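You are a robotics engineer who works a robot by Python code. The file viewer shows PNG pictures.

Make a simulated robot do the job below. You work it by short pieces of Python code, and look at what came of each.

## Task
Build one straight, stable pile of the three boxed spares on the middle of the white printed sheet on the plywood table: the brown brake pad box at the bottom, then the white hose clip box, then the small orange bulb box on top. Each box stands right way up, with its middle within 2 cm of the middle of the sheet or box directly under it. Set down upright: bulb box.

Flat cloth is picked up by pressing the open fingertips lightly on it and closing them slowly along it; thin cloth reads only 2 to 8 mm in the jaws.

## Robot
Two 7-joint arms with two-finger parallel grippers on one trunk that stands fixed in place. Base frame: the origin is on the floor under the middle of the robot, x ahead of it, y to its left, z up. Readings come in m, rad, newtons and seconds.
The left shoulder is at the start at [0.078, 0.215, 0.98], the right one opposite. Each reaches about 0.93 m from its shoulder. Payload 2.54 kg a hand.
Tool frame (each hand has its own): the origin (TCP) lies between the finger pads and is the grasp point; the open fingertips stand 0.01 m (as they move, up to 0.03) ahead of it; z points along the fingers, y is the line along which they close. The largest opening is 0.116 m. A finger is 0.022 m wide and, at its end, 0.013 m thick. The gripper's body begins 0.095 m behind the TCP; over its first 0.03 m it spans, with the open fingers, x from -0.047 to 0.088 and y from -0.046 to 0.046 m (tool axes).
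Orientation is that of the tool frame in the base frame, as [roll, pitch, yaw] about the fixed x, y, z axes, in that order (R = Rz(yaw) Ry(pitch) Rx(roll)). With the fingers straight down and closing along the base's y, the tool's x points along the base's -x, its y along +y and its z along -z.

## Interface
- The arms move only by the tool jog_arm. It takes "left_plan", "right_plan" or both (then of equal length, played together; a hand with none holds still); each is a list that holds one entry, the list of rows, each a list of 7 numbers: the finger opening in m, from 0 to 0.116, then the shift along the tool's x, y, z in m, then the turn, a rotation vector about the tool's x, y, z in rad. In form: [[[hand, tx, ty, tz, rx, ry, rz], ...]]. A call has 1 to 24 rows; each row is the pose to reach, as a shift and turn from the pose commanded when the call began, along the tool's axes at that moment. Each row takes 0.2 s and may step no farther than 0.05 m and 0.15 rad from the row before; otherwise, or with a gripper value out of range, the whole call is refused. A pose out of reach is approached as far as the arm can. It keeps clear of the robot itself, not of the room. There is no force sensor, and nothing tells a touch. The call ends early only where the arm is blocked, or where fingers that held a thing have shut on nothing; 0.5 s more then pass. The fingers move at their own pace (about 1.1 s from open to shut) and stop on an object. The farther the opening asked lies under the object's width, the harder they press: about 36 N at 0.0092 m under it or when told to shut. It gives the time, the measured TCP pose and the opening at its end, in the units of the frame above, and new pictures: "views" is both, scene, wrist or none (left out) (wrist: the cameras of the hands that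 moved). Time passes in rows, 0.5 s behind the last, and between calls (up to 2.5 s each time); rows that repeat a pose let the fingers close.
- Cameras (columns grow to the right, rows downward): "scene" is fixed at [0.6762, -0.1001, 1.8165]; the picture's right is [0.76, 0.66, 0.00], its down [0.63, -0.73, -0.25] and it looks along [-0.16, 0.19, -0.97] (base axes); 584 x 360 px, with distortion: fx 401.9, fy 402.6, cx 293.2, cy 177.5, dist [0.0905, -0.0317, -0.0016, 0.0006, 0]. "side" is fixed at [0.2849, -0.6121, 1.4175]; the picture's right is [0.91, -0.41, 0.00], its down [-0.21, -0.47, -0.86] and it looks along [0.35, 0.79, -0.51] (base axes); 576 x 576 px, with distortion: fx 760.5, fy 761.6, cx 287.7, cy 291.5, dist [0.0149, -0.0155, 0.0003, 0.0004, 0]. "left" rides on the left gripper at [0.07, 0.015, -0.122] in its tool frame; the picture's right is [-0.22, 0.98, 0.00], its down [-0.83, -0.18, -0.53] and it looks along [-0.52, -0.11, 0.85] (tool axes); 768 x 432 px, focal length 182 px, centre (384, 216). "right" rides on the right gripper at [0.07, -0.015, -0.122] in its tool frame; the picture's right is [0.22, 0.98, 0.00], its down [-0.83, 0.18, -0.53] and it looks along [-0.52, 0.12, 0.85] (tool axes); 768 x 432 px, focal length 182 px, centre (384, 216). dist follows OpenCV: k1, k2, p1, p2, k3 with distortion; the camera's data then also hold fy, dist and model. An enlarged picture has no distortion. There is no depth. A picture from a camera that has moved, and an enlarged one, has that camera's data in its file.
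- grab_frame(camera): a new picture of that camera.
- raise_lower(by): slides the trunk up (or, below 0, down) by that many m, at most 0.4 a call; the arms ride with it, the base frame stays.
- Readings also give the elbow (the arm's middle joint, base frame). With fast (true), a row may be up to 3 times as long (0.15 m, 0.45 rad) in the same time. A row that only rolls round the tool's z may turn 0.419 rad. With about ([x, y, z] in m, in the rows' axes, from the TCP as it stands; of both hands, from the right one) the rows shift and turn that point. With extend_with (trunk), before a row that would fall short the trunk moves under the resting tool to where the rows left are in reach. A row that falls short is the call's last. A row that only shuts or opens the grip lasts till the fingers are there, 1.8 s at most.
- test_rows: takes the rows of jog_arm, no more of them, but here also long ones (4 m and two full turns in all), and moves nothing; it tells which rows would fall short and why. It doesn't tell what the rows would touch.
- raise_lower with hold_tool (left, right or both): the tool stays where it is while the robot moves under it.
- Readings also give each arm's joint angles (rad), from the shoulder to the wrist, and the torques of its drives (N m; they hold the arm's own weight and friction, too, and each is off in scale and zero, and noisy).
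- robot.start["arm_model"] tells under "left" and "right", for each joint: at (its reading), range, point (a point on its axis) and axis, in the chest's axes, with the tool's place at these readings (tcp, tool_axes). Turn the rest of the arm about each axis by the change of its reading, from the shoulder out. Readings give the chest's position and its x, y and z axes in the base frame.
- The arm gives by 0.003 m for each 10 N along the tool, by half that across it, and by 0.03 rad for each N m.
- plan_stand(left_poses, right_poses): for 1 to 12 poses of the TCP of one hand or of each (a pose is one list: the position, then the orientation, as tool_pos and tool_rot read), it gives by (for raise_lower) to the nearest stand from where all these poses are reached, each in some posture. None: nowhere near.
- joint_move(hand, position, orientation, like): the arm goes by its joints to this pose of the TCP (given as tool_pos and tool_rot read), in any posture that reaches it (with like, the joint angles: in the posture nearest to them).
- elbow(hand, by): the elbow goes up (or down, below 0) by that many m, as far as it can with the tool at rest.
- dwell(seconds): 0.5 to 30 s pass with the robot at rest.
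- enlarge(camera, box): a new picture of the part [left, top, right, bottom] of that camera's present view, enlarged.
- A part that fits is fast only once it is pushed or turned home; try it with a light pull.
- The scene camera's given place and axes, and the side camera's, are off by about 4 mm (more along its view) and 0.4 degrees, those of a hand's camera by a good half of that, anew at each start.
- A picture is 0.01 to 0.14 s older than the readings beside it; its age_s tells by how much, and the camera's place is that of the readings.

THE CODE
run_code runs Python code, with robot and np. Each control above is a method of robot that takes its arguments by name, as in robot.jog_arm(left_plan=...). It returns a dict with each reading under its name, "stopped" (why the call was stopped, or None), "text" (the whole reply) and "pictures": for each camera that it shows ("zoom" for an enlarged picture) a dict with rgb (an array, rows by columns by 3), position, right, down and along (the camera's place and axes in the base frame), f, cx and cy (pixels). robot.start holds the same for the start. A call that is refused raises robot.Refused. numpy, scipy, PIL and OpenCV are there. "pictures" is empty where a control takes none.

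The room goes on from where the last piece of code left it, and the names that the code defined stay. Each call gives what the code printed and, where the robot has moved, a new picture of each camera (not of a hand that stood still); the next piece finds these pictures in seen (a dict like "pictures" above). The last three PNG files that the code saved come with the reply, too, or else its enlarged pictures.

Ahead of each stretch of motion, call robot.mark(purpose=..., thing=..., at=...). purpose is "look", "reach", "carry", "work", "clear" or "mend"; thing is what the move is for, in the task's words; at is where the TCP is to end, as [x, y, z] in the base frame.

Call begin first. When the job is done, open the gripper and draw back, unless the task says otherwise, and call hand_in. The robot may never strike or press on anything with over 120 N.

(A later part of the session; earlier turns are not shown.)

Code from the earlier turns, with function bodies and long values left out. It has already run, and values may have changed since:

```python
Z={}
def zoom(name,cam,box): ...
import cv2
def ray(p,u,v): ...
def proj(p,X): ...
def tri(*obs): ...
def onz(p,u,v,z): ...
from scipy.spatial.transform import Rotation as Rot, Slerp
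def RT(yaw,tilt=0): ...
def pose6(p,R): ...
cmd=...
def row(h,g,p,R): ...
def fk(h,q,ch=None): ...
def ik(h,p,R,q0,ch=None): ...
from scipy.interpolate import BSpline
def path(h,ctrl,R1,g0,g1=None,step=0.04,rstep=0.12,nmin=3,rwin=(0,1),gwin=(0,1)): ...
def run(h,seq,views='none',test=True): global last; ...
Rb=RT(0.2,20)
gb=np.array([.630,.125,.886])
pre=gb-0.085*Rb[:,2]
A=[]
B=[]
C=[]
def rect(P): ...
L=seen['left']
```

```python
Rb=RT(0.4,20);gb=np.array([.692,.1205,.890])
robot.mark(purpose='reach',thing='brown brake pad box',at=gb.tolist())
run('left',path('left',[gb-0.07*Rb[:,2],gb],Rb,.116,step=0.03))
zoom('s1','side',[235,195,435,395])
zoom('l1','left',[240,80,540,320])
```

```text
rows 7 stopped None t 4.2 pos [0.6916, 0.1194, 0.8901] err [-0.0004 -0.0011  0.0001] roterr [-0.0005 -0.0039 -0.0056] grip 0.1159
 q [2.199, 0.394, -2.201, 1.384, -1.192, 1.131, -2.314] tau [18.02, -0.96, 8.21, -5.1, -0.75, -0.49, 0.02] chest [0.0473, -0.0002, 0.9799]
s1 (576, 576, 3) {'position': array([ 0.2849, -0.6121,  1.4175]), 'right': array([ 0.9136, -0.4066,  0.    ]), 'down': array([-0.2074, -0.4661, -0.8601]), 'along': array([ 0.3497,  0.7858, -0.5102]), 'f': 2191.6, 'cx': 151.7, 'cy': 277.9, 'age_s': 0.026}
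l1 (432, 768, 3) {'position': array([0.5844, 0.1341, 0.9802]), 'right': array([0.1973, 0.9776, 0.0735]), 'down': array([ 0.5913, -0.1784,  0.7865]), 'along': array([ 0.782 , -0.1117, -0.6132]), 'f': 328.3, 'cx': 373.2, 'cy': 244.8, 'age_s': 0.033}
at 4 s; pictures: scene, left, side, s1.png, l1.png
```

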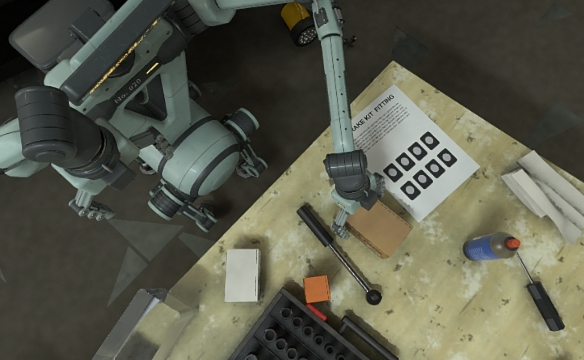

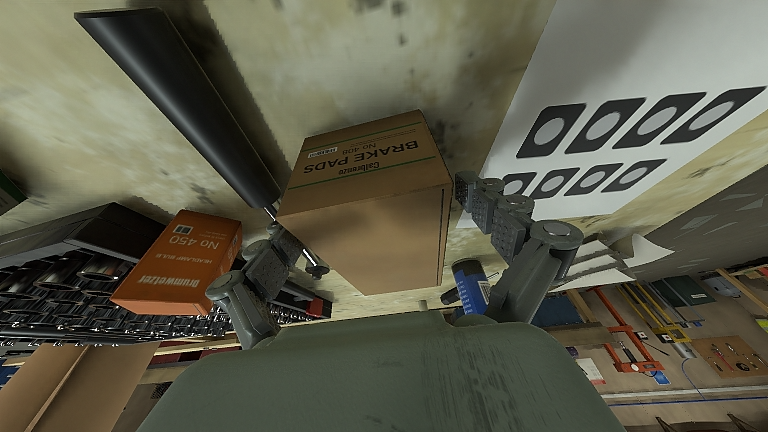

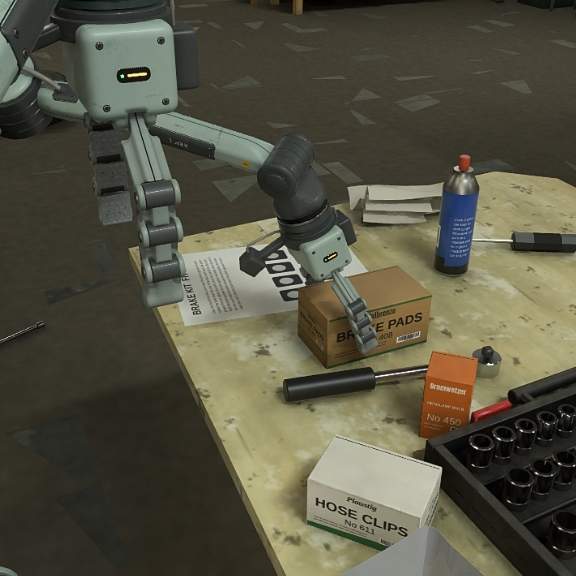

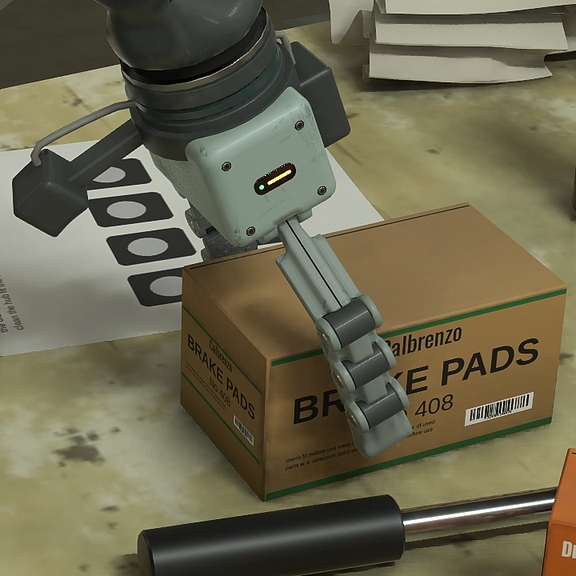

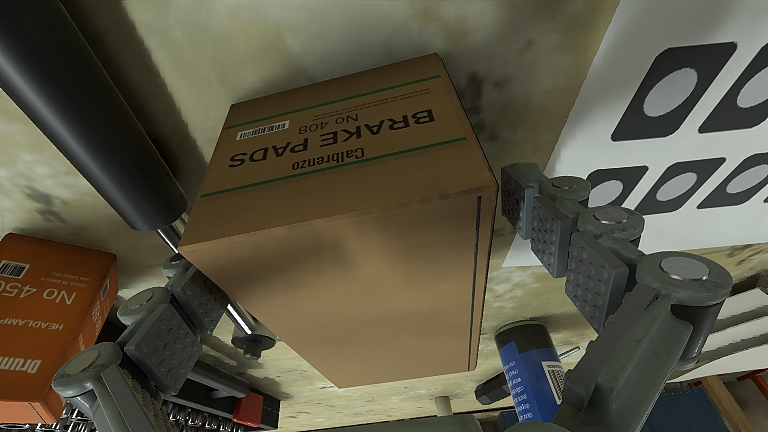

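```python
A=[];C=[]
for a,c in [((183,266),(497,184)),((468,203),(478,371)),((567,288),(338,388)),((268,358),(178,247))]:
    X,e=tri((Z['s1'],*a),(Z['l1'],*c));A.append(X);C.append(onz(Z['s1'],*a,.917))
    print(X,e,onz(Z['l1'],*c,.919),C[-1])
print(rect(A),rect(C))
print('bottom',onz(Z['l1'],437,53,.844),onz(Z['l1'],231,104,.844))
a=seen['side']['rgb'].astype(float)
r=robot.grab_frame(camera='side');print(r['text']);b=r['pictures']['side']['rgb'].astype(float)
print(np.abs(a-b)[260:370,290:440].mean(),np.abs(a-b)[430:530,300:440].mean())
zoom('t1','scene',[325,170,425,265])
zoom('s1b','side',[235,195,435,395])
```

```text
[0.6431 0.157  0.9215] [0.0009, 0.0009] [0.6469 0.1584 0.919 ] [0.6452 0.1626 0.917 ]
[0.7912 0.1583 0.9222] [0.0028, 0.0028] [0.8127 0.1622 0.919 ] [0.7936 0.1614 0.917 ]
[0.7912 0.0732 0.9215] [0.0024, 0.0024] [0.8087 0.0693 0.919 ] [0.7929 0.0757 0.917 ]
[0.6432 0.0724 0.9218] [0.0007, 0.0007] [0.6472 0.0689 0.919 ] [0.6458 0.0783 0.917 ]
(array([0.7172, 0.1152, 0.9218]), np.float64(0.4), np.float64(0.1), np.float64(0.1481), np.float64(0.0848)) (array([0.7194, 0.1195, 0.917 ]), np.float64(-0.8), np.float64(0.0), np.float64(0.1477), np.float64(0.085))
bottom [0.6455 0.1576 0.844 ] [0.6458 0.0705 0.844 ]
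taken
0.9015353535353535 0.7985714285714286
t1 (359, 584, 3) {'position': array([ 0.6762, -0.1001,  1.8165]), 'right': array([0.7553, 0.6554, 0.    ]), 'down': array([ 0.6345, -0.7312, -0.2505]), 'along': array([-0.1641,  0.1892, -0.9681]), 'f': 1528.5, 'cx': -16.5, 'cy': 28.3, 'age_s': 0.035}
s1b (576, 576, 3) {'position': array([ 0.2849, -0.6121,  1.4175]), 'right': array([ 0.9136, -0.4066,  0.    ]), 'down': array([-0.2074, -0.4661, -0.8601]), 'along': array([ 0.3497,  0.7858, -0.5102]), 'f': 2191.6, 'cx': 151.7, 'cy': 277.9, 'age_s': 0.026}
at 4 s; pictures: t1.png, s1b.png
```

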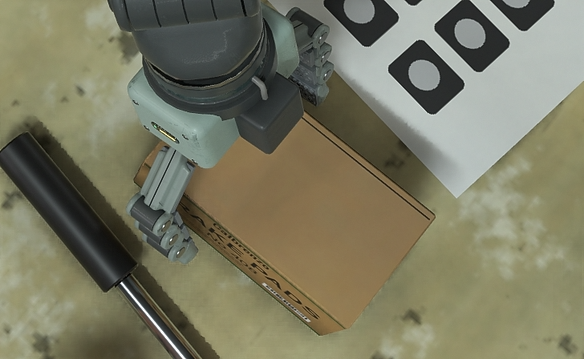

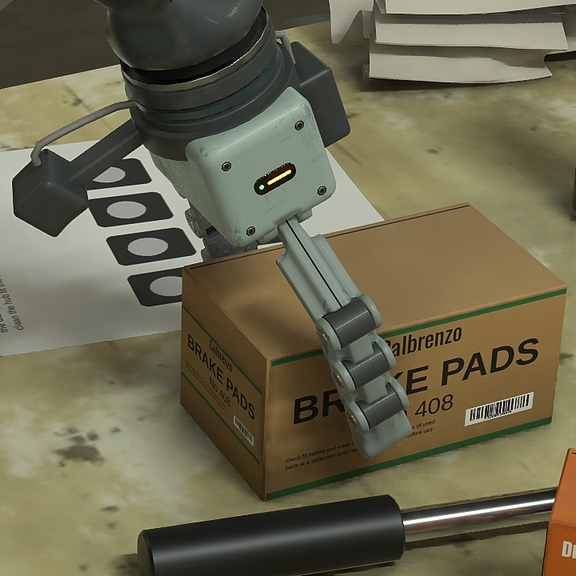

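```python
gb=np.array([.719,.1165,.890])
robot.mark(purpose='reach',thing='brown brake pad box',at=gb.tolist())
a=seen['side']['rgb']
run('left',path('left',[gb],Rb,.116,step=0.02,nmin=2))
b=robot.grab_frame(camera='side')['pictures']['side']['rgb']
def shift(a,b,box,m=25):
    l,t,r_,bt=box
    res=cv2.matchTemplate(b[t-m:bt+m,l-m:r_+m],a[t:bt,l:r_],cv2.TM_CCOEFF_NORMED)
    _,v,_,loc=cv2.minMaxLoc(res);return loc[0]-m,loc[1]-m,v
s=shift(a,b,(404,304,428,338));print(s)
if abs(s[0])<=1 and abs(s[1])<=1:
    run('left',[(0.068,*cmd['left'])],test=False)
zoom('s1','side',[255,195,455,395])
zoom('l1','left',[240,80,540,320])
```

```text
rows 2 stopped None t 5.1 pos [0.7192, 0.1169, 0.89] err [0.0002 0.0004 0.    ] roterr [-0.0005 -0.0019 -0.0056] grip 0.1159
 q [2.14, 0.342, -2.178, 1.244, -1.176, 1.154, -2.384] tau [18.62, -0.95, 7.92, -5.27, -0.73, -0.52, 0.02] chest [0.0472, -0.0002, 0.98]
(0, 0, 0.996984601020813)
rows 1 stopped None t 6.2 pos [0.7206, 0.117, 0.8894] err [ 0.0016  0.0005 -0.0006] roterr [ 0.0034 -0.0019 -0.0012] grip 0.0848
 q [2.142, 0.342, -2.18, 1.244, -1.18, 1.155, -2.381] tau [17.97, -2.85, 9.0, -4.94, 0.12, -1.04, -0.03] chest [0.047, -0.0, 0.98]
s1 (576, 576, 3) {'position': array([ 0.2849, -0.6121,  1.4175]), 'right': array([ 0.9136, -0.4066,  0.    ]), 'down': array([-0.2074, -0.4661, -0.8601]), 'along': array([ 0.3497,  0.7858, -0.5102]), 'f': 2192.5, 'cx': 94.1, 'cy': 277.9, 'age_s': 0.051}
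l1 (432, 768, 3) {'position': array([0.6129, 0.131 , 0.9801]), 'right': array([0.1959, 0.9774, 0.0791]), 'down': array([ 0.5911, -0.182 ,  0.7858]), 'along': array([ 0.7825, -0.1072, -0.6134]), 'f': 328.3, 'cx': 373.2, 'cy': 244.8, 'age_s': 0.024}
at 6 s; pictures: scene, left, side, s1.png, l1.png
```

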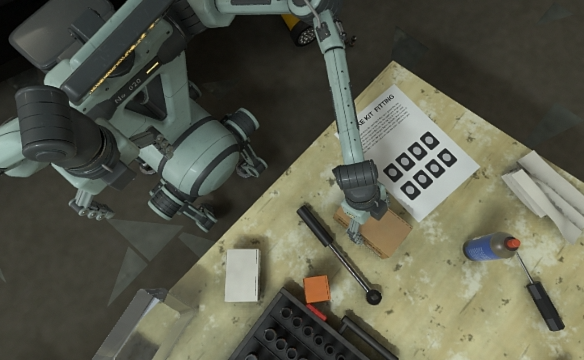

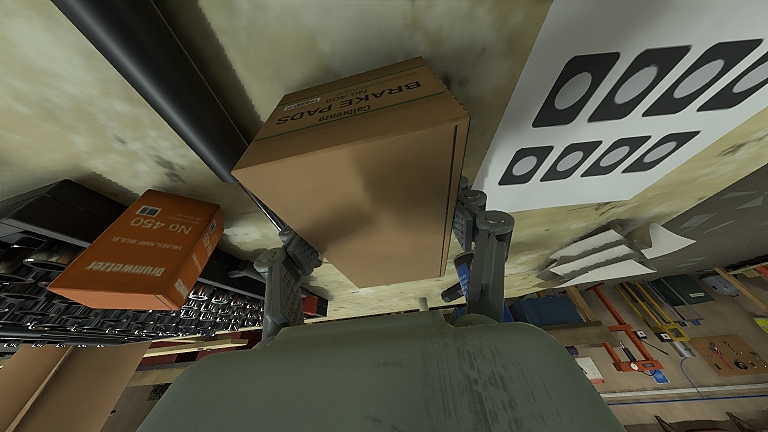

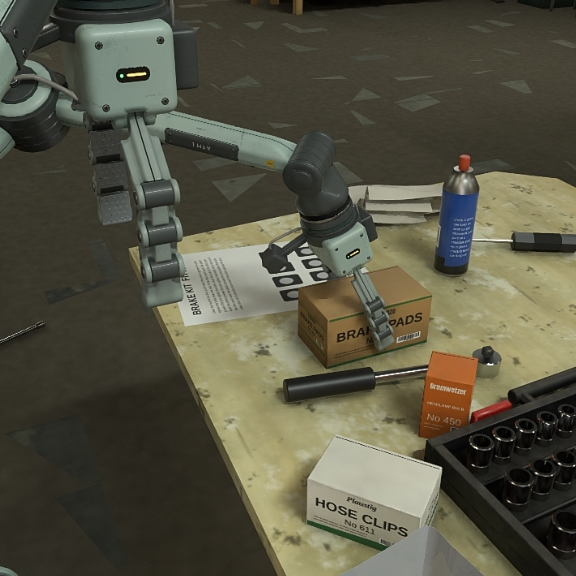

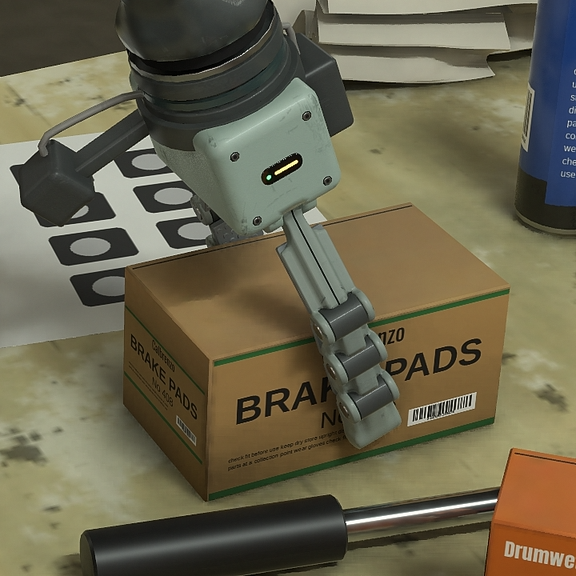

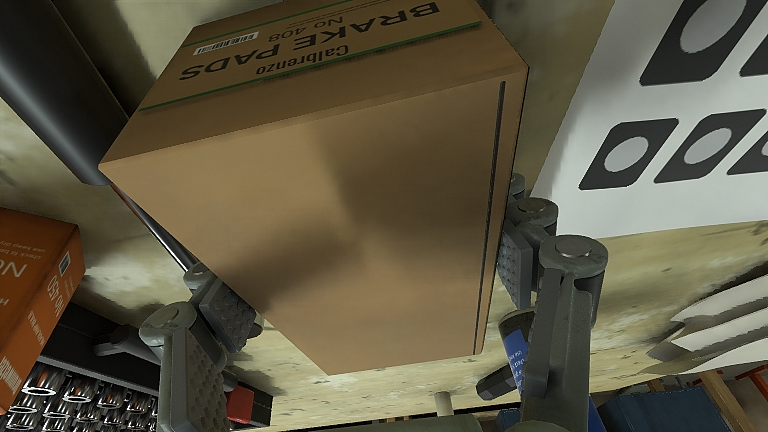

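```python
held0=seen['left']['rgb'].copy()
YAW=-8.1
pb=np.array([.678,.329,.890]);Rp=RT(YAW,20)
robot.mark(purpose='carry',thing='brown brake pad box',at=pb.tolist())
run('left',path('left',[gb+[0,0,.07],pb+[0,0,.075],pb+[0,0,.018]],Rp,.068,step=0.03,rwin=(.15,.85)))
zoom('s1','side',[160,150,400,380])
zoom('t3','scene',[320,70,500,230])
zoom('l1','left',[240,80,540,320])
```

```text
rows 12 stopped None t 9.7 pos [0.6756, 0.3274, 0.9099] err [-0.0024 -0.0016  0.0019] roterr [ 0.0015 -0.0001  0.0053] grip 0.0848
 q [2.176, 0.862, -2.075, 1.405, -1.306, 1.283, -2.812] tau [24.25, -6.72, 17.28, -5.81, -1.03, -2.09, 0.04] chest [0.0493, 0.0005, 0.979]
s1 (576, 576, 3) {'position': array([ 0.2849, -0.6121,  1.4175]), 'right': array([ 0.9136, -0.4066,  0.    ]), 'down': array([-0.2074, -0.4661, -0.8601]), 'along': array([ 0.3497,  0.7858, -0.5102]), 'f': 1825.8, 'cx': 306.5, 'cy': 351.4, 'age_s': 0.035}
t3 (359, 584, 3) {'position': array([ 0.6762, -0.1001,  1.8165]), 'right': array([0.7553, 0.6554, 0.    ]), 'down': array([ 0.6345, -0.7312, -0.2505]), 'along': array([-0.1641,  0.1892, -0.9681]), 'f': 909.7, 'cx': 32.8, 'cy': 240.9, 'age_s': 0.043}
l1 (432, 768, 3) {'position': array([0.5713, 0.356 , 0.9994]), 'right': array([0.3346, 0.9394, 0.0749]), 'down': array([ 0.5632, -0.2631,  0.7833]), 'along': array([ 0.7555, -0.2199, -0.6171]), 'f': 328.3, 'cx': 373.2, 'cy': 244.8, 'age_s': 0.042}
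at 10 s; pictures: scene, left, side, s1.png, t3.png, l1.png
```

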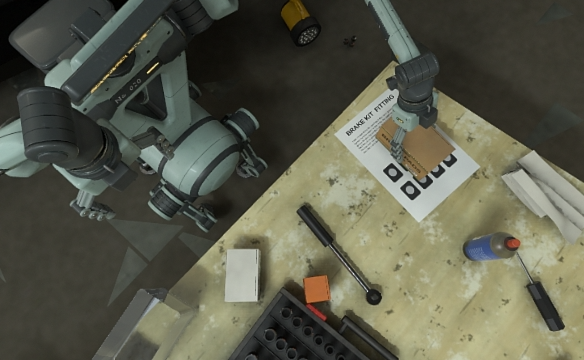

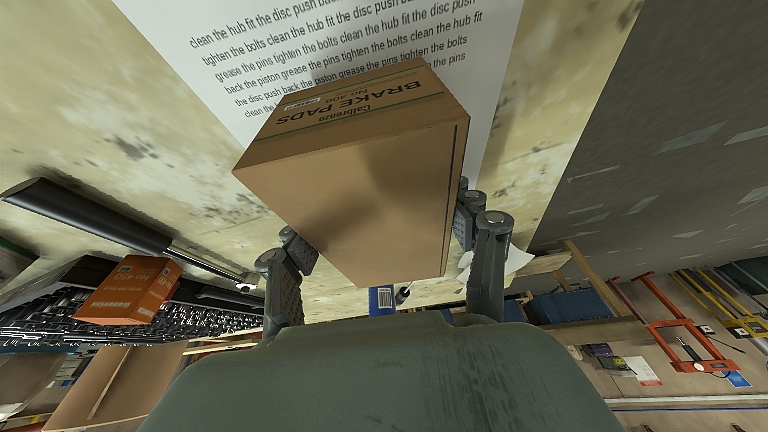

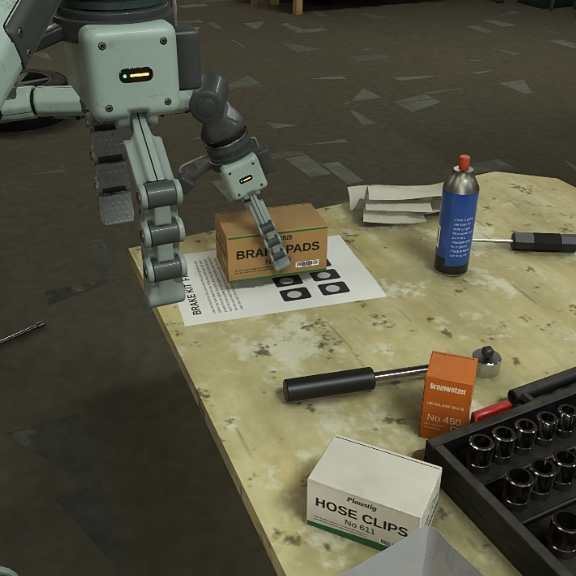

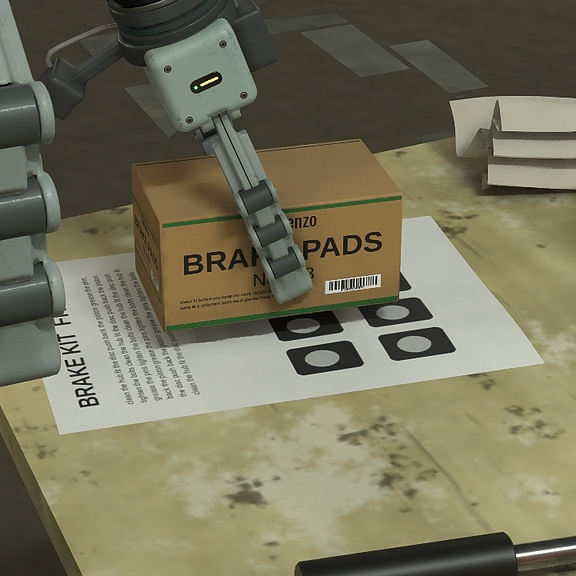

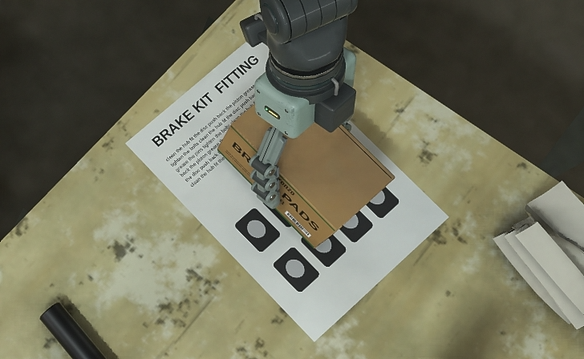

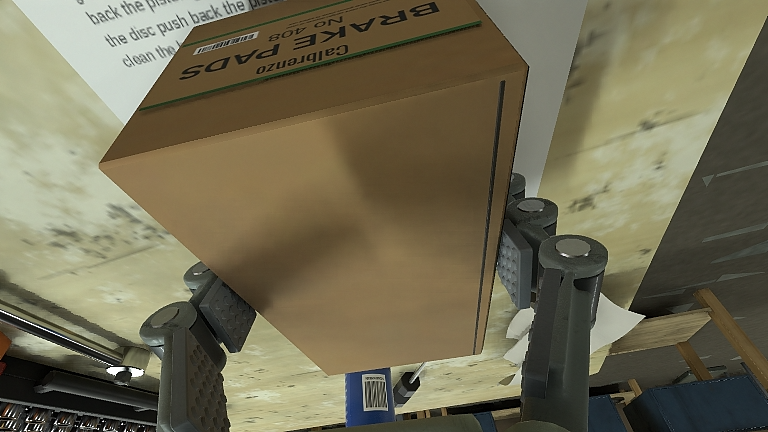

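```python
c1=tri((Z['s1'],361,138),(Z['t3'],394,177));c3=tri((Z['s1'],161,222),(Z['t3'],226,134));c2=tri((Z['s1'],402,194),(Z['t3'],335,233))
print(c1,c2,c3,(c1[0]+c3[0])/2)
sheet_fixed=(np.array([0.5132,0.2498,0.8398])+np.array([0.8418,0.4188,0.8365]))/2
off=(c1[0]+c3[0])/2-sheet_fixed;print(sheet_fixed,off)
assert np.abs(off[:2]).max()<.01
pb=np.array([.6795,.330,.8885])
robot.mark(purpose='carry',thing='brown brake pad box',at=pb.tolist())
run('left',path('left',[pb],Rp,.068,step=0.01))
zoom('s1','side',[160,150,400,380])
```

```text
(array([0.76  , 0.366 , 0.9331]), [0.0012, 0.0012]) (array([0.7482, 0.2795, 0.9332]), [0.0028, 0.0028]) (array([0.5988, 0.2898, 0.9391]), [0.0049, 0.0049]) [0.6794 0.3279 0.9361]
[0.6775 0.3343 0.8381] [ 0.0019 -0.0064  0.098 ]
rows 3 stopped None t 10.6 pos [0.679, 0.3297, 0.8908] err [-0.0005 -0.0003  0.0023] roterr [ 0.004  -0.0025  0.0054] grip 0.0848
 q [2.145, 0.869, -2.079, 1.414, -1.326, 1.248, -2.808] tau [22.02, -6.36, 15.94, -4.72, -0.7, -1.93, 0.0] chest [0.049, 0.0003, 0.9791]
s1 (576, 576, 3) {'position': array([ 0.2849, -0.6121,  1.4175]), 'right': array([ 0.9136, -0.4066,  0.    ]), 'down': array([-0.2074, -0.4661, -0.8601]), 'along': array([ 0.3497,  0.7858, -0.5102]), 'f': 1825.8, 'cx': 306.5, 'cy': 351.4, 'age_s': 0.031}
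at 11 s; pictures: scene, left, side, s1.png
```

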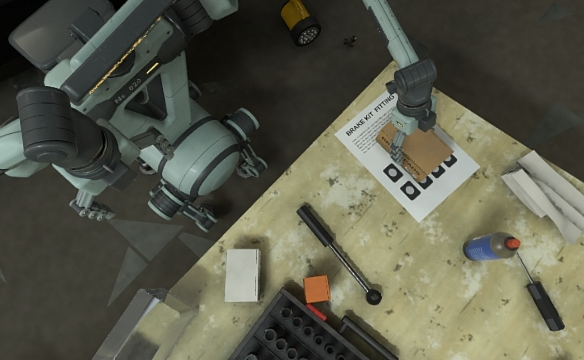

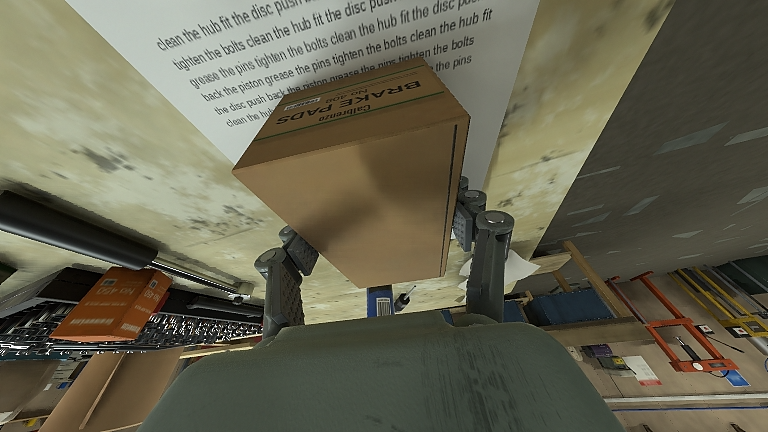

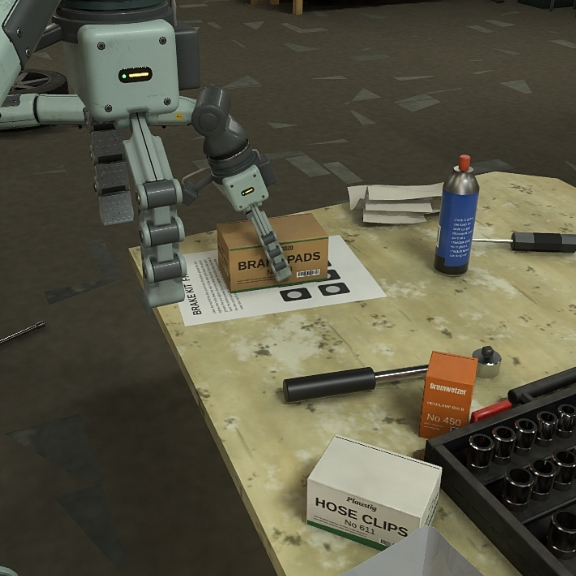

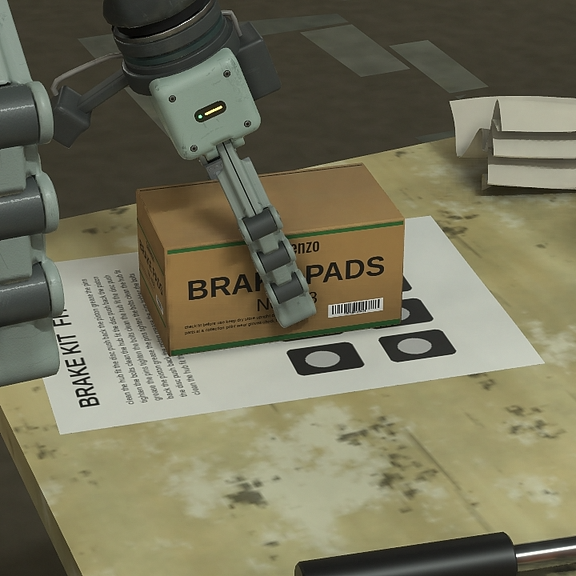

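```python
up=pb-0.075*Rp[:,2]
robot.mark(purpose='clear',thing='brown brake pad box',at=up.tolist())
run('left',[(0.116,*cmd['left'])]+path('left',[up],Rp,.116,step=0.035))
Rw=RT(-48.9,25);gw=np.array([.578,-.163,.885])
robot.mark(purpose='reach',thing='white hose clip box',at=gw.tolist())
pre=gw-0.075*Rw[:,2]
run('left',path('left',[up+[-.02,-.06,.04],pre+[0,.09,.045],pre],Rw,.116,.106,step=0.045,rwin=(.1,.95),gwin=(.4,.6)))
zoom('s2','side',[270,390,460,576])
zoom('t3','scene',[320,70,500,230])
zoom('l1','left',[290,125,490,270])
```

```text
rows 5 stopped None t 13.5 pos [0.6536, 0.3329, 0.9589] err [-0.0005 -0.0007 -0.0001] roterr [ 0.0013 -0.0011 -0.0017] grip 0.116
 q [2.267, 0.881, -2.058, 1.412, -1.274, 1.381, -2.829] tau [14.79, -7.27, 9.98, -3.76, -0.4, -0.67, -0.06] chest [0.048, -0.0004, 0.98]
rows 14 stopped None t 16.6 pos [0.5547, -0.1395, 0.9516] err [-0.0025 -0.0004 -0.0014] roterr [ 0.0028 -0.0043 -0.0008] grip 0.106
 q [2.176, 0.162, -1.799, 1.503, -1.154, 1.115, -2.697] tau [15.07, 3.87, 9.45, -5.13, -0.61, -0.77, 0.0] chest [0.0486, -0.0003, 0.9794]
s2 (576, 576, 3) {'position': array([ 0.2849, -0.6121,  1.4175]), 'right': array([ 0.9136, -0.4066,  0.    ]), 'down': array([-0.2074, -0.4661, -0.8601]), 'along': array([ 0.3497,  0.7858, -0.5102]), 'f': 2308.5, 'cx': 53.7, 'cy': -291.4, 'age_s': 0.037}
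t3 (359, 584, 3) {'position': array([ 0.6762, -0.1001,  1.8165]), 'right': array([0.7553, 0.6554, 0.    ]), 'down': array([ 0.6345, -0.7312, -0.2505]), 'along': array([-0.1641,  0.1892, -0.9681]), 'f': 909.7, 'cx': 32.8, 'cy': 240.9, 'age_s': 0.045}
l1 (432, 768, 3) {'position': array([ 0.491 , -0.0434,  1.0341]), 'right': array([0.8648, 0.4931, 0.0949]), 'down': array([ 0.2033, -0.5165,  0.8318]), 'along': array([ 0.4591, -0.7   , -0.5468]), 'f': 543.3, 'cx': 366.1, 'cy': 271.1, 'age_s': 0.044}
at 17 s; pictures: scene, left, side, s2.png, t3.png, l1.png
```

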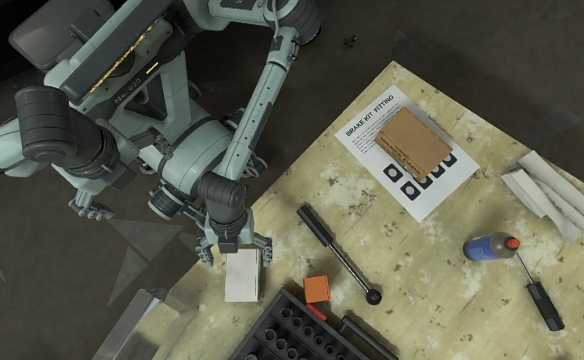

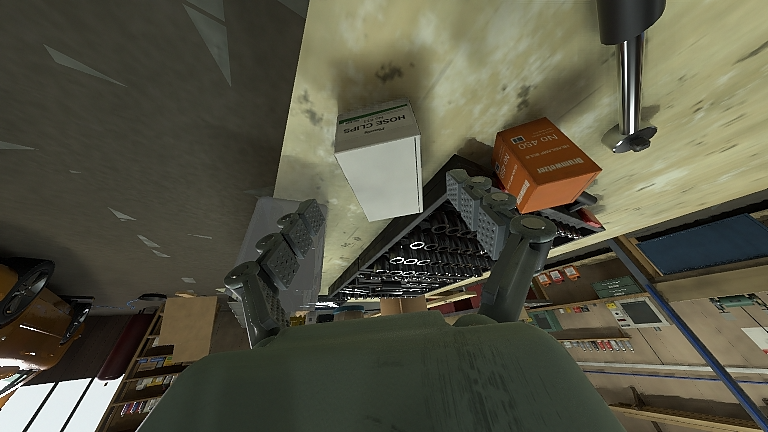

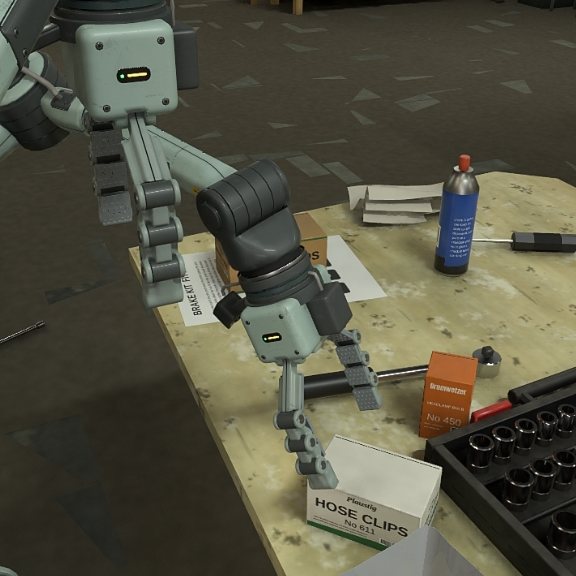

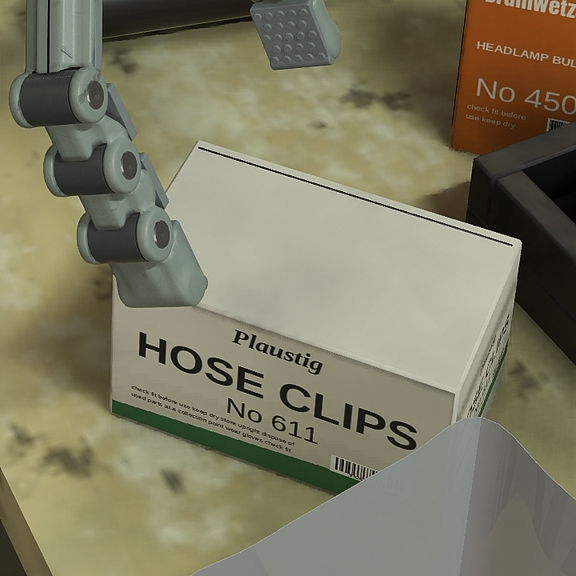

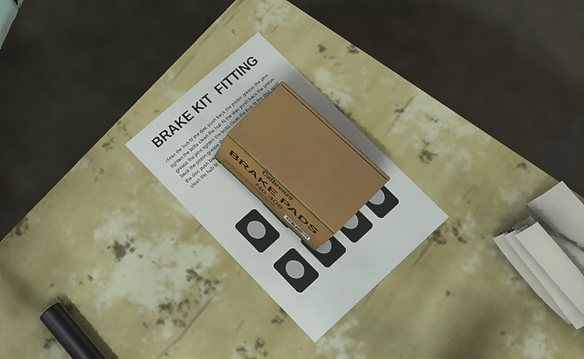

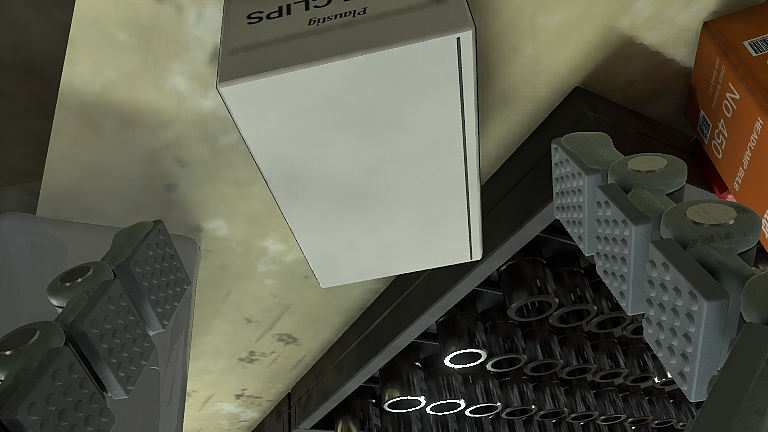

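```python
A=[];B=[]
for a,c,b in [((198,140),(476,27),(224,57)),((522,240),(482,260),(220,265)),((457,389),(322,288),(89,264)),((114,275),(217,85),(98,57))]:
    X,e=tri((Z['s2'],*a),(Z['l1'],*c),(Z['t2'],*b));A.append(X);B.append(onz(Z['l1'],*c,.908));print(X,e,B[-1])
print(rect(A),rect(B))
Bp=[onz(Z['t3'],*c,.915) for c in [(283,81),(390,178),(334,234),(224,137)]]
Sp=[onz(Z['t3'],*c,.84) for c in [(259,31),(448,216),(314,341),(126,141)]]
print(rect(Bp),rect(Sp))
zoom('l2','left',[460,100,640,230])
```

```text
[ 0.5691 -0.0967  0.9032] [0.0022, 0.0006, 0.0017] [ 0.5669 -0.0949  0.908 ]
[ 0.6411 -0.1804  0.9049] [0.0029, 0.0015, 0.0021] [ 0.6393 -0.1789  0.908 ]
[ 0.5873 -0.2258  0.9056] [0.0021, 0.0011, 0.0025] [ 0.5853 -0.2238  0.908 ]
[ 0.5155 -0.1428  0.904 ] [0.0014, 0.0015, 0.0025] [ 0.5134 -0.1402  0.908 ]
(array([ 0.5782, -0.1614,  0.9044]), np.float64(-49.2), np.float64(-49.5), np.float64(0.1101), np.float64(0.0705)) (array([ 0.5762, -0.1595,  0.908 ]), np.float64(-49.3), np.float64(-50.1), np.float64(0.1106), np.float64(0.0702))
(array([0.6809, 0.3337, 0.915 ]), np.float64(-4.6), np.float64(-5.3), np.float64(0.1508), np.float64(0.0899)) (array([0.6783, 0.3324, 0.84  ]), np.float64(-8.3), np.float64(-8.1), np.float64(0.3013), np.float64(0.2123))
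l2 (432, 768, 3) {'position': array([ 0.491 , -0.0434,  1.0341]), 'right': array([0.8648, 0.4931, 0.0949]), 'down': array([ 0.2033, -0.5165,  0.8318]), 'along': array([ 0.4591, -0.7   , -0.5468]), 'f': 606.0, 'cx': -167.6, 'cy': 385.5, 'age_s': 0.044}
at 17 s; pictures: l2.png
```

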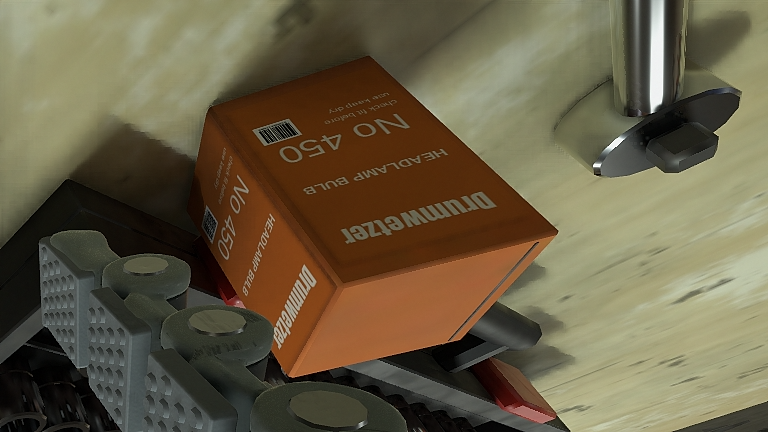

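```python
Rw=RT(-49.2,25);gw=np.array([.578,-.161,.884])
robot.mark(purpose='reach',thing='white hose clip box',at=gw.tolist())
a=seen['side']['rgb']
run('left',path('left',[gw],Rw,.106,step=0.03))
b=robot.grab_frame(camera='side')['pictures']['side']['rgb']
s=shift(a,b,(385,505,425,530));print(s)
if abs(s[0])<=1 and abs(s[1])<=1:
    run('left',[(0.060,*cmd['left'])],test=False)
zoom('s2','side',[270,390,460,576])
zoom('t3','scene',[365,98,465,192])
zoom('l1','left',[240,80,540,320])
```

```text
rows 4 stopped None t 17.8 pos [0.5765, -0.1608, 0.8831] err [-0.0015  0.0002 -0.0009] roterr [ 0.0016 -0.0029  0.0036] grip 0.106
 q [2.063, 0.094, -1.859, 1.461, -1.248, 1.019, -2.676] tau [16.61, 3.52, 9.45, -4.41, -0.58, -0.8, 0.03] chest [0.0487, -0.0002, 0.9794]
(0, 0, 0.995672345161438)
rows 1 stopped None t 19.2 pos [0.5755, -0.1603, 0.8854] err [-0.0025  0.0007  0.0014] roterr [ 0.0009 -0.0036 -0.0044] grip 0.0687
 q [2.063, 0.096, -1.855, 1.461, -1.246, 1.019, -2.683] tau [15.97, 2.47, 9.22, -4.71, -0.27, -0.32, -0.07] chest [0.0486, -0.0002, 0.9794]
s2 (576, 576, 3) {'position': array([ 0.2849, -0.6121,  1.4175]), 'right': array([ 0.9136, -0.4066,  0.    ]), 'down': array([-0.2074, -0.4661, -0.8601]), 'along': array([ 0.3497,  0.7858, -0.5102]), 'f': 2308.5, 'cx': 53.7, 'cy': -291.4, 'age_s': 0.026}
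t3 (359, 584, 3) {'position': array([ 0.6762, -0.1001,  1.8165]), 'right': array([0.7553, 0.6554, 0.    ]), 'down': array([ 0.6345, -0.7312, -0.2505]), 'along': array([-0.1641,  0.1892, -0.9681]), 'f': 1549.6, 'cx': -171.6, 'cy': 303.5, 'age_s': 0.034}
l1 (432, 768, 3) {'position': array([ 0.5139, -0.063 ,  0.9658]), 'right': array([0.8677, 0.4882, 0.0928]), 'down': array([ 0.2008, -0.5153,  0.8331]), 'along': array([ 0.4546, -0.7043, -0.5452]), 'f': 328.3, 'cx': 373.2, 'cy': 244.8, 'age_s': 0.032}
at 19 s; pictures: scene, left, side, s2.png, t3.png, l1.png
```

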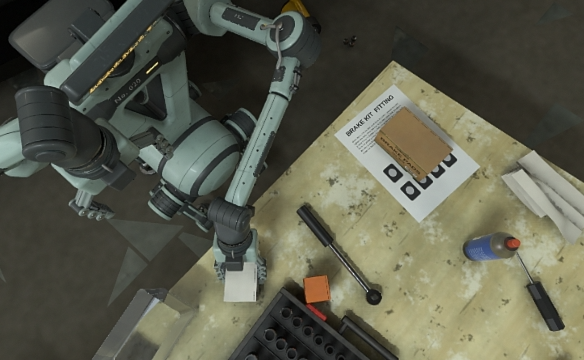

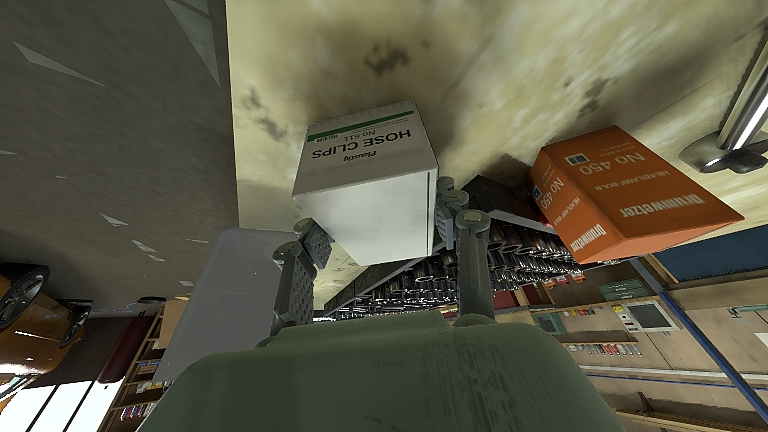

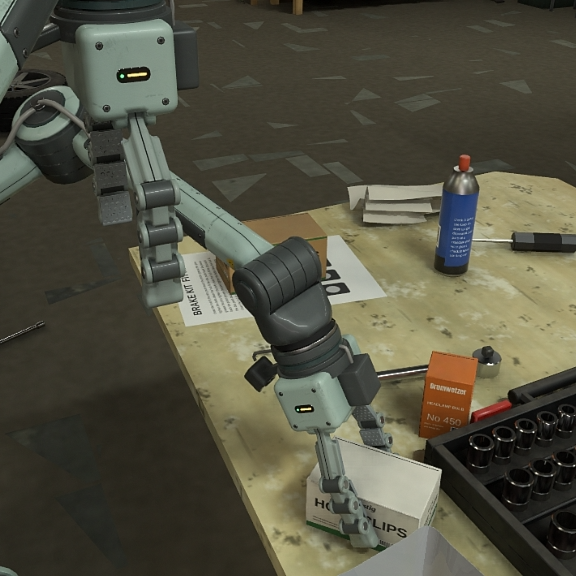

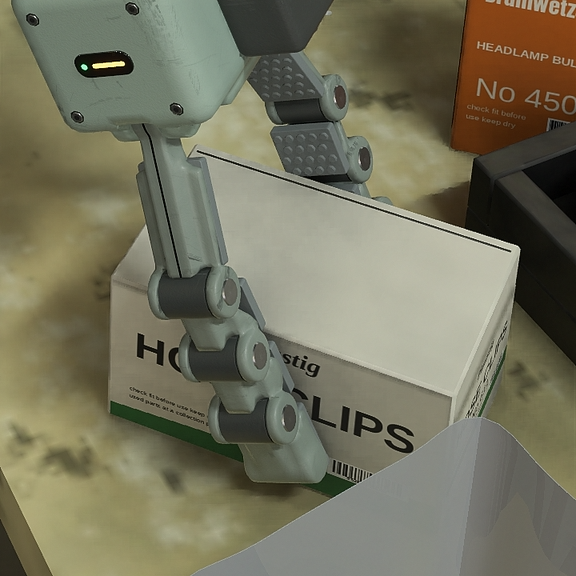

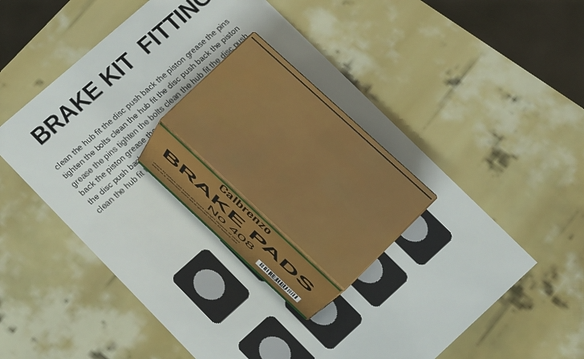

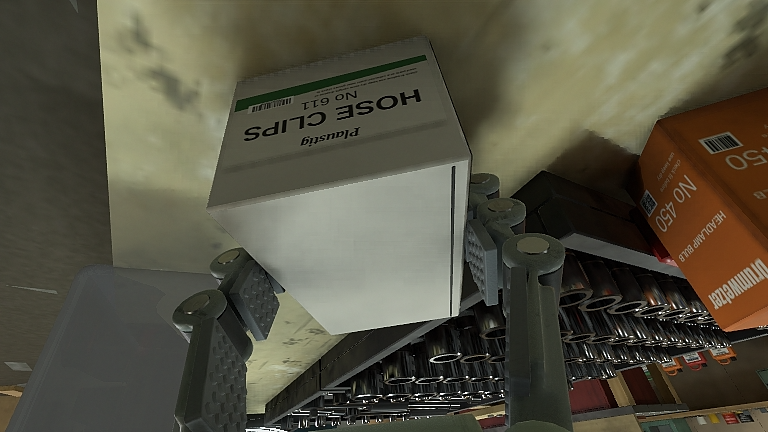

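```python
Bp=[onz(Z['t3'],*c,.914) for c in [(254,31),(437,197),(342,290),(161,122)]]
print(rect(Bp))
Rp=RT(-7.5,25);pw=np.array([.678,.330,.960])
robot.mark(purpose='carry',thing='white hose clip box',at=pw.tolist())
seq=path('left',[gw+[0,0,.115],[.60,.05,1.015],pw+[0,0,.06],pw+[0,0,.018]],Rp,.060,step=0.04,rwin=(.15,.85))
run('left',seq)
zoom('s1','side',[190,150,360,320])
zoom('t3','scene',[365,90,465,190])
zoom('l1','left',[240,80,540,320])
```

```text
(array([0.6812, 0.3356, 0.914 ]), np.float64(-5.4), np.float64(-5.2), np.float64(0.1506), np.float64(0.0867))
rows 18 stopped None t 23.3 pos [0.6792, 0.3306, 0.9768] err [ 0.0012  0.0006 -0.0012] roterr [-0.0019 -0.0034 -0.0034] grip 0.0687
 q [2.255, 0.867, -2.026, 1.377, -1.304, 1.319, -2.824] tau [16.17, -6.67, 11.14, -4.08, -0.33, -0.98, -0.06] chest [0.0487, -0.0001, 0.9793]
s1 (576, 576, 3) {'position': array([ 0.2849, -0.6121,  1.4175]), 'right': array([ 0.9136, -0.4066,  0.    ]), 'down': array([-0.2074, -0.4661, -0.8601]), 'along': array([ 0.3497,  0.7858, -0.5102]), 'f': 2577.8, 'cx': 330.9, 'cy': 479.1, 'age_s': 0.024}
t3 (359, 584, 3) {'position': array([ 0.6762, -0.1001,  1.8165]), 'right': array([0.7553, 0.6554, 0.    ]), 'down': array([ 0.6345, -0.7312, -0.2505]), 'along': array([-0.1641,  0.1892, -0.9681]), 'f': 1457.8, 'cx': -144.2, 'cy': 314.1, 'age_s': 0.032}
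l1 (432, 768, 3) {'position': array([0.5664, 0.3609, 1.0564]), 'right': array([0.3223, 0.9425, 0.0886]), 'down': array([ 0.4914, -0.2465,  0.8353]), 'along': array([ 0.8091, -0.2257, -0.5425]), 'f': 328.3, 'cx': 373.2, 'cy': 244.8, 'age_s': 0.031}
at 23 s; pictures: scene, left, side, s1.png, t3.png, l1.png
```

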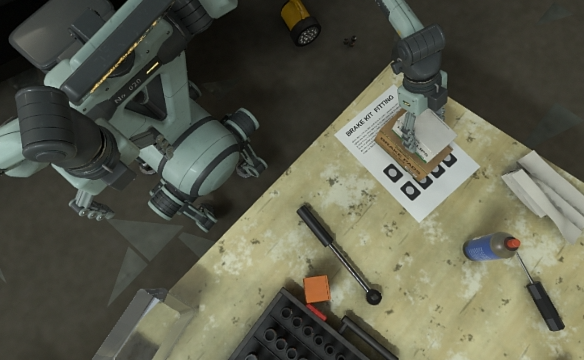

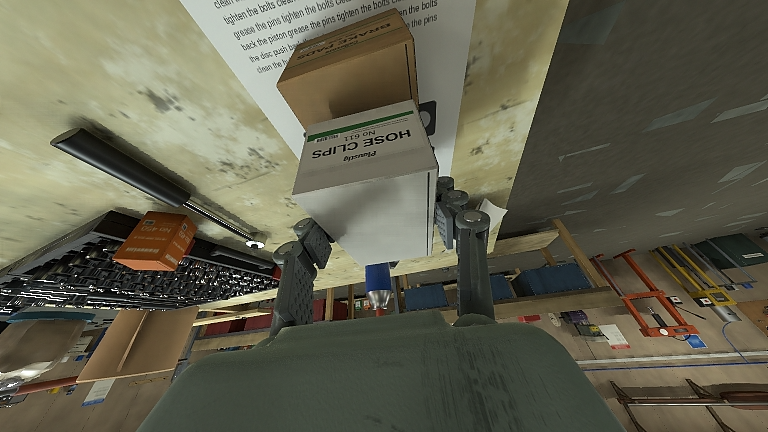

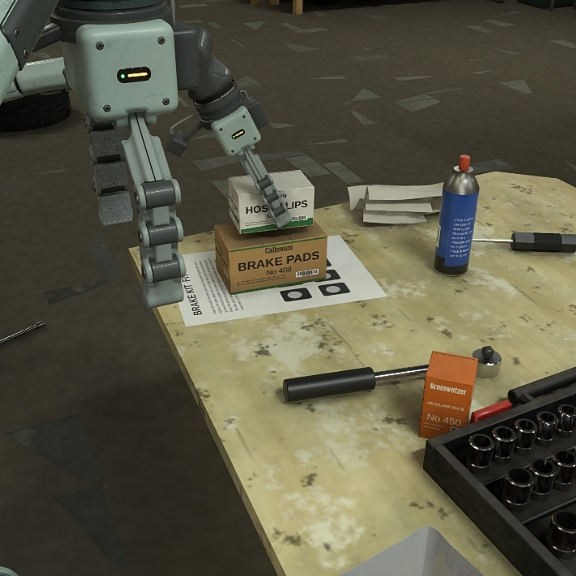

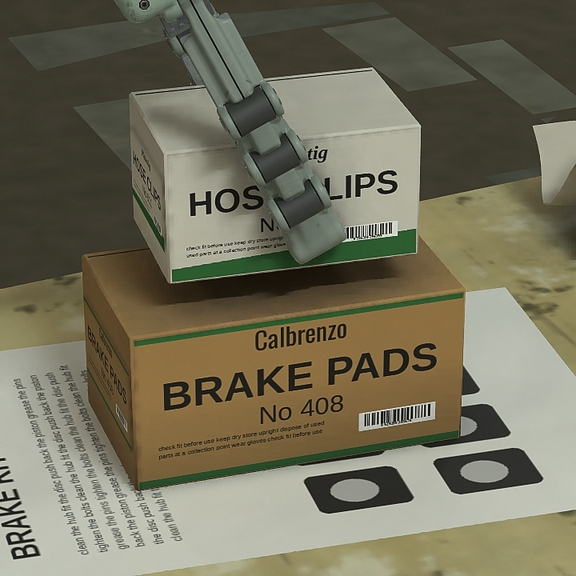

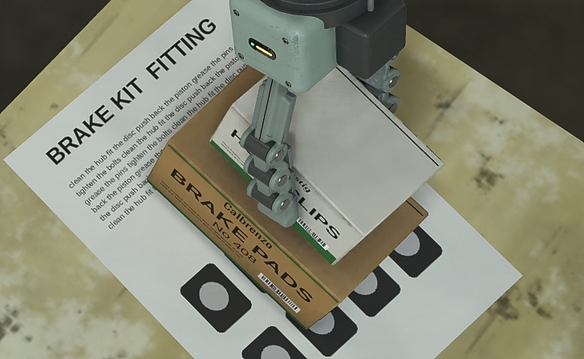

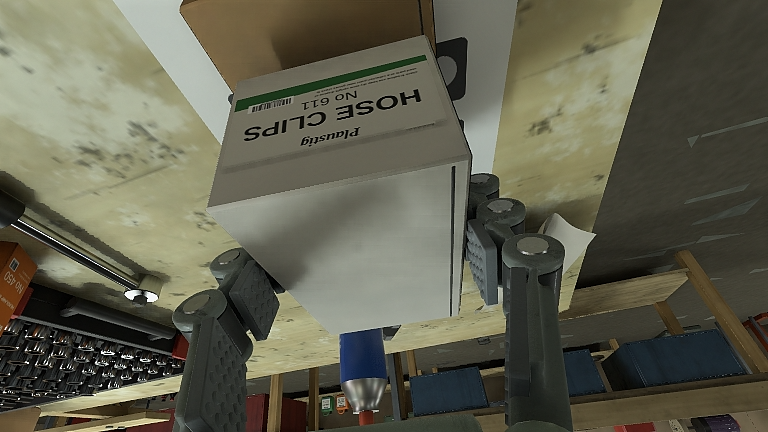

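```python
print('white',[tri((Z['s1'],*a),(Z['t3'],*b)) for a,b in [((373,67),(443,164)),((421,123),(364,236)),((166,151),(232,106)),((171,283),(209,139)),((417,253),(333,265))]])
print('brown',[tri((Z['s1'],*a),(Z['t3'],*b)) for a,b in [((132,336),(168,143)),((465,288),(339,301)),((137,490),(147,179)),((459,437),(307,328))]])
W=[onz(Z['s1'],*c,.992) for c in [(130,92),(373,67),(421,123),(166,151)]];print(rect(W))
b0,b2,b3=[onz(Z['s1'],*c,.914) for c in [(83,255),(465,288),(132,336)]];print((b0+b2)/2,np.degrees(np.arctan2(*(b2-b3)[1::-1])))
w1,w2,w3=[onz(Z['t3'],*c,.992) for c in [(443,164),(364,236),(232,106)]];print((w1+w3)/2,np.degrees(np.arctan2(*(w2-w3)[1::-1])))
```

```text
white [(array([0.7408, 0.3635, 0.9911]), [0.0012, 0.0012]), (array([0.7315, 0.295 , 0.9923]), [0.0012, 0.0012]), (array([0.6223, 0.3094, 0.993 ]), [0.0013, 0.0013]), (array([0.6219, 0.3108, 0.9324]), [0.0003, 0.0003]), (array([0.7318, 0.2961, 0.9311]), [0.0017, 0.0017])]
brown [(array([0.601 , 0.2991, 0.9167]), [0.0018, 0.0018]), (array([0.7502, 0.2862, 0.9151]), [0.0014, 0.0014]), (array([0.6005, 0.3014, 0.8404]), [0.0014, 0.0014]), (array([0.7511, 0.2889, 0.8385]), [0.0017, 0.0017])]
(array([0.6807, 0.3378, 0.992 ]), np.float64(-8.5), np.float64(-7.2), np.float64(0.1098), np.float64(0.0664))
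[0.6794 0.3389 0.914 ] -6.335246042935169
[0.6825 0.3357 0.992 ] -7.635961833566803
at 23 s; pictures: none, as the robot has not moved
```

```python
YAW=-5.5;Rp=RT(YAW,25);pw=np.array([.6765,.3295,.9597])
robot.mark(purpose='carry',thing='white hose clip box',at=pw.tolist())
run('left',path('left',[pw],Rp,.060,step=0.01,rwin=(0,.75)))
zoom('s1','side',[190,150,360,320])
zoom('s3','side',[390,330,510,450])
zoom('t5','scene',[280,260,360,325])
```

```text
rows 3 stopped None t 24.0 pos [0.6764, 0.3309, 0.9606] err [-0.0001  0.0014  0.0009] roterr [ 0.002  -0.0039  0.0005] grip 0.0687
 q [2.262, 0.878, -2.068, 1.424, -1.323, 1.281, -2.763] tau [14.6, -7.26, 9.3, -2.98, -0.25, -0.13, 0.06] chest [0.0487, -0.0001, 0.9796]
s1 (576, 576, 3) {'position': array([ 0.2849, -0.6121,  1.4175]), 'right': array([ 0.9136, -0.4066,  0.    ]), 'down': array([-0.2074, -0.4661, -0.8601]), 'along': array([ 0.3497,  0.7858, -0.5102]), 'f': 2577.8, 'cx': 330.9, 'cy': 479.1, 'age_s': 0.037}
s3 (576, 576, 3) {'position': array([ 0.2849, -0.6121,  1.4175]), 'right': array([ 0.9136, -0.4066,  0.    ]), 'down': array([-0.2074, -0.4661, -0.8601]), 'along': array([ 0.3497,  0.7858, -0.5102]), 'f': 3657.7, 'cx': -491.6, 'cy': -184.6, 'age_s': 0.037}
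t5 (359, 584, 3) {'position': array([ 0.6762, -0.1001,  1.8165]), 'right': array([0.7553, 0.6554, 0.    ]), 'down': array([ 0.6345, -0.7312, -0.2505]), 'along': array([-0.1641,  0.1892, -0.9681]), 'f': 2261.1, 'cx': 142.1, 'cy': -461.2, 'age_s': 0.046}
at 24 s; pictures: scene, left, side, s1.png, s3.png, t5.png
```

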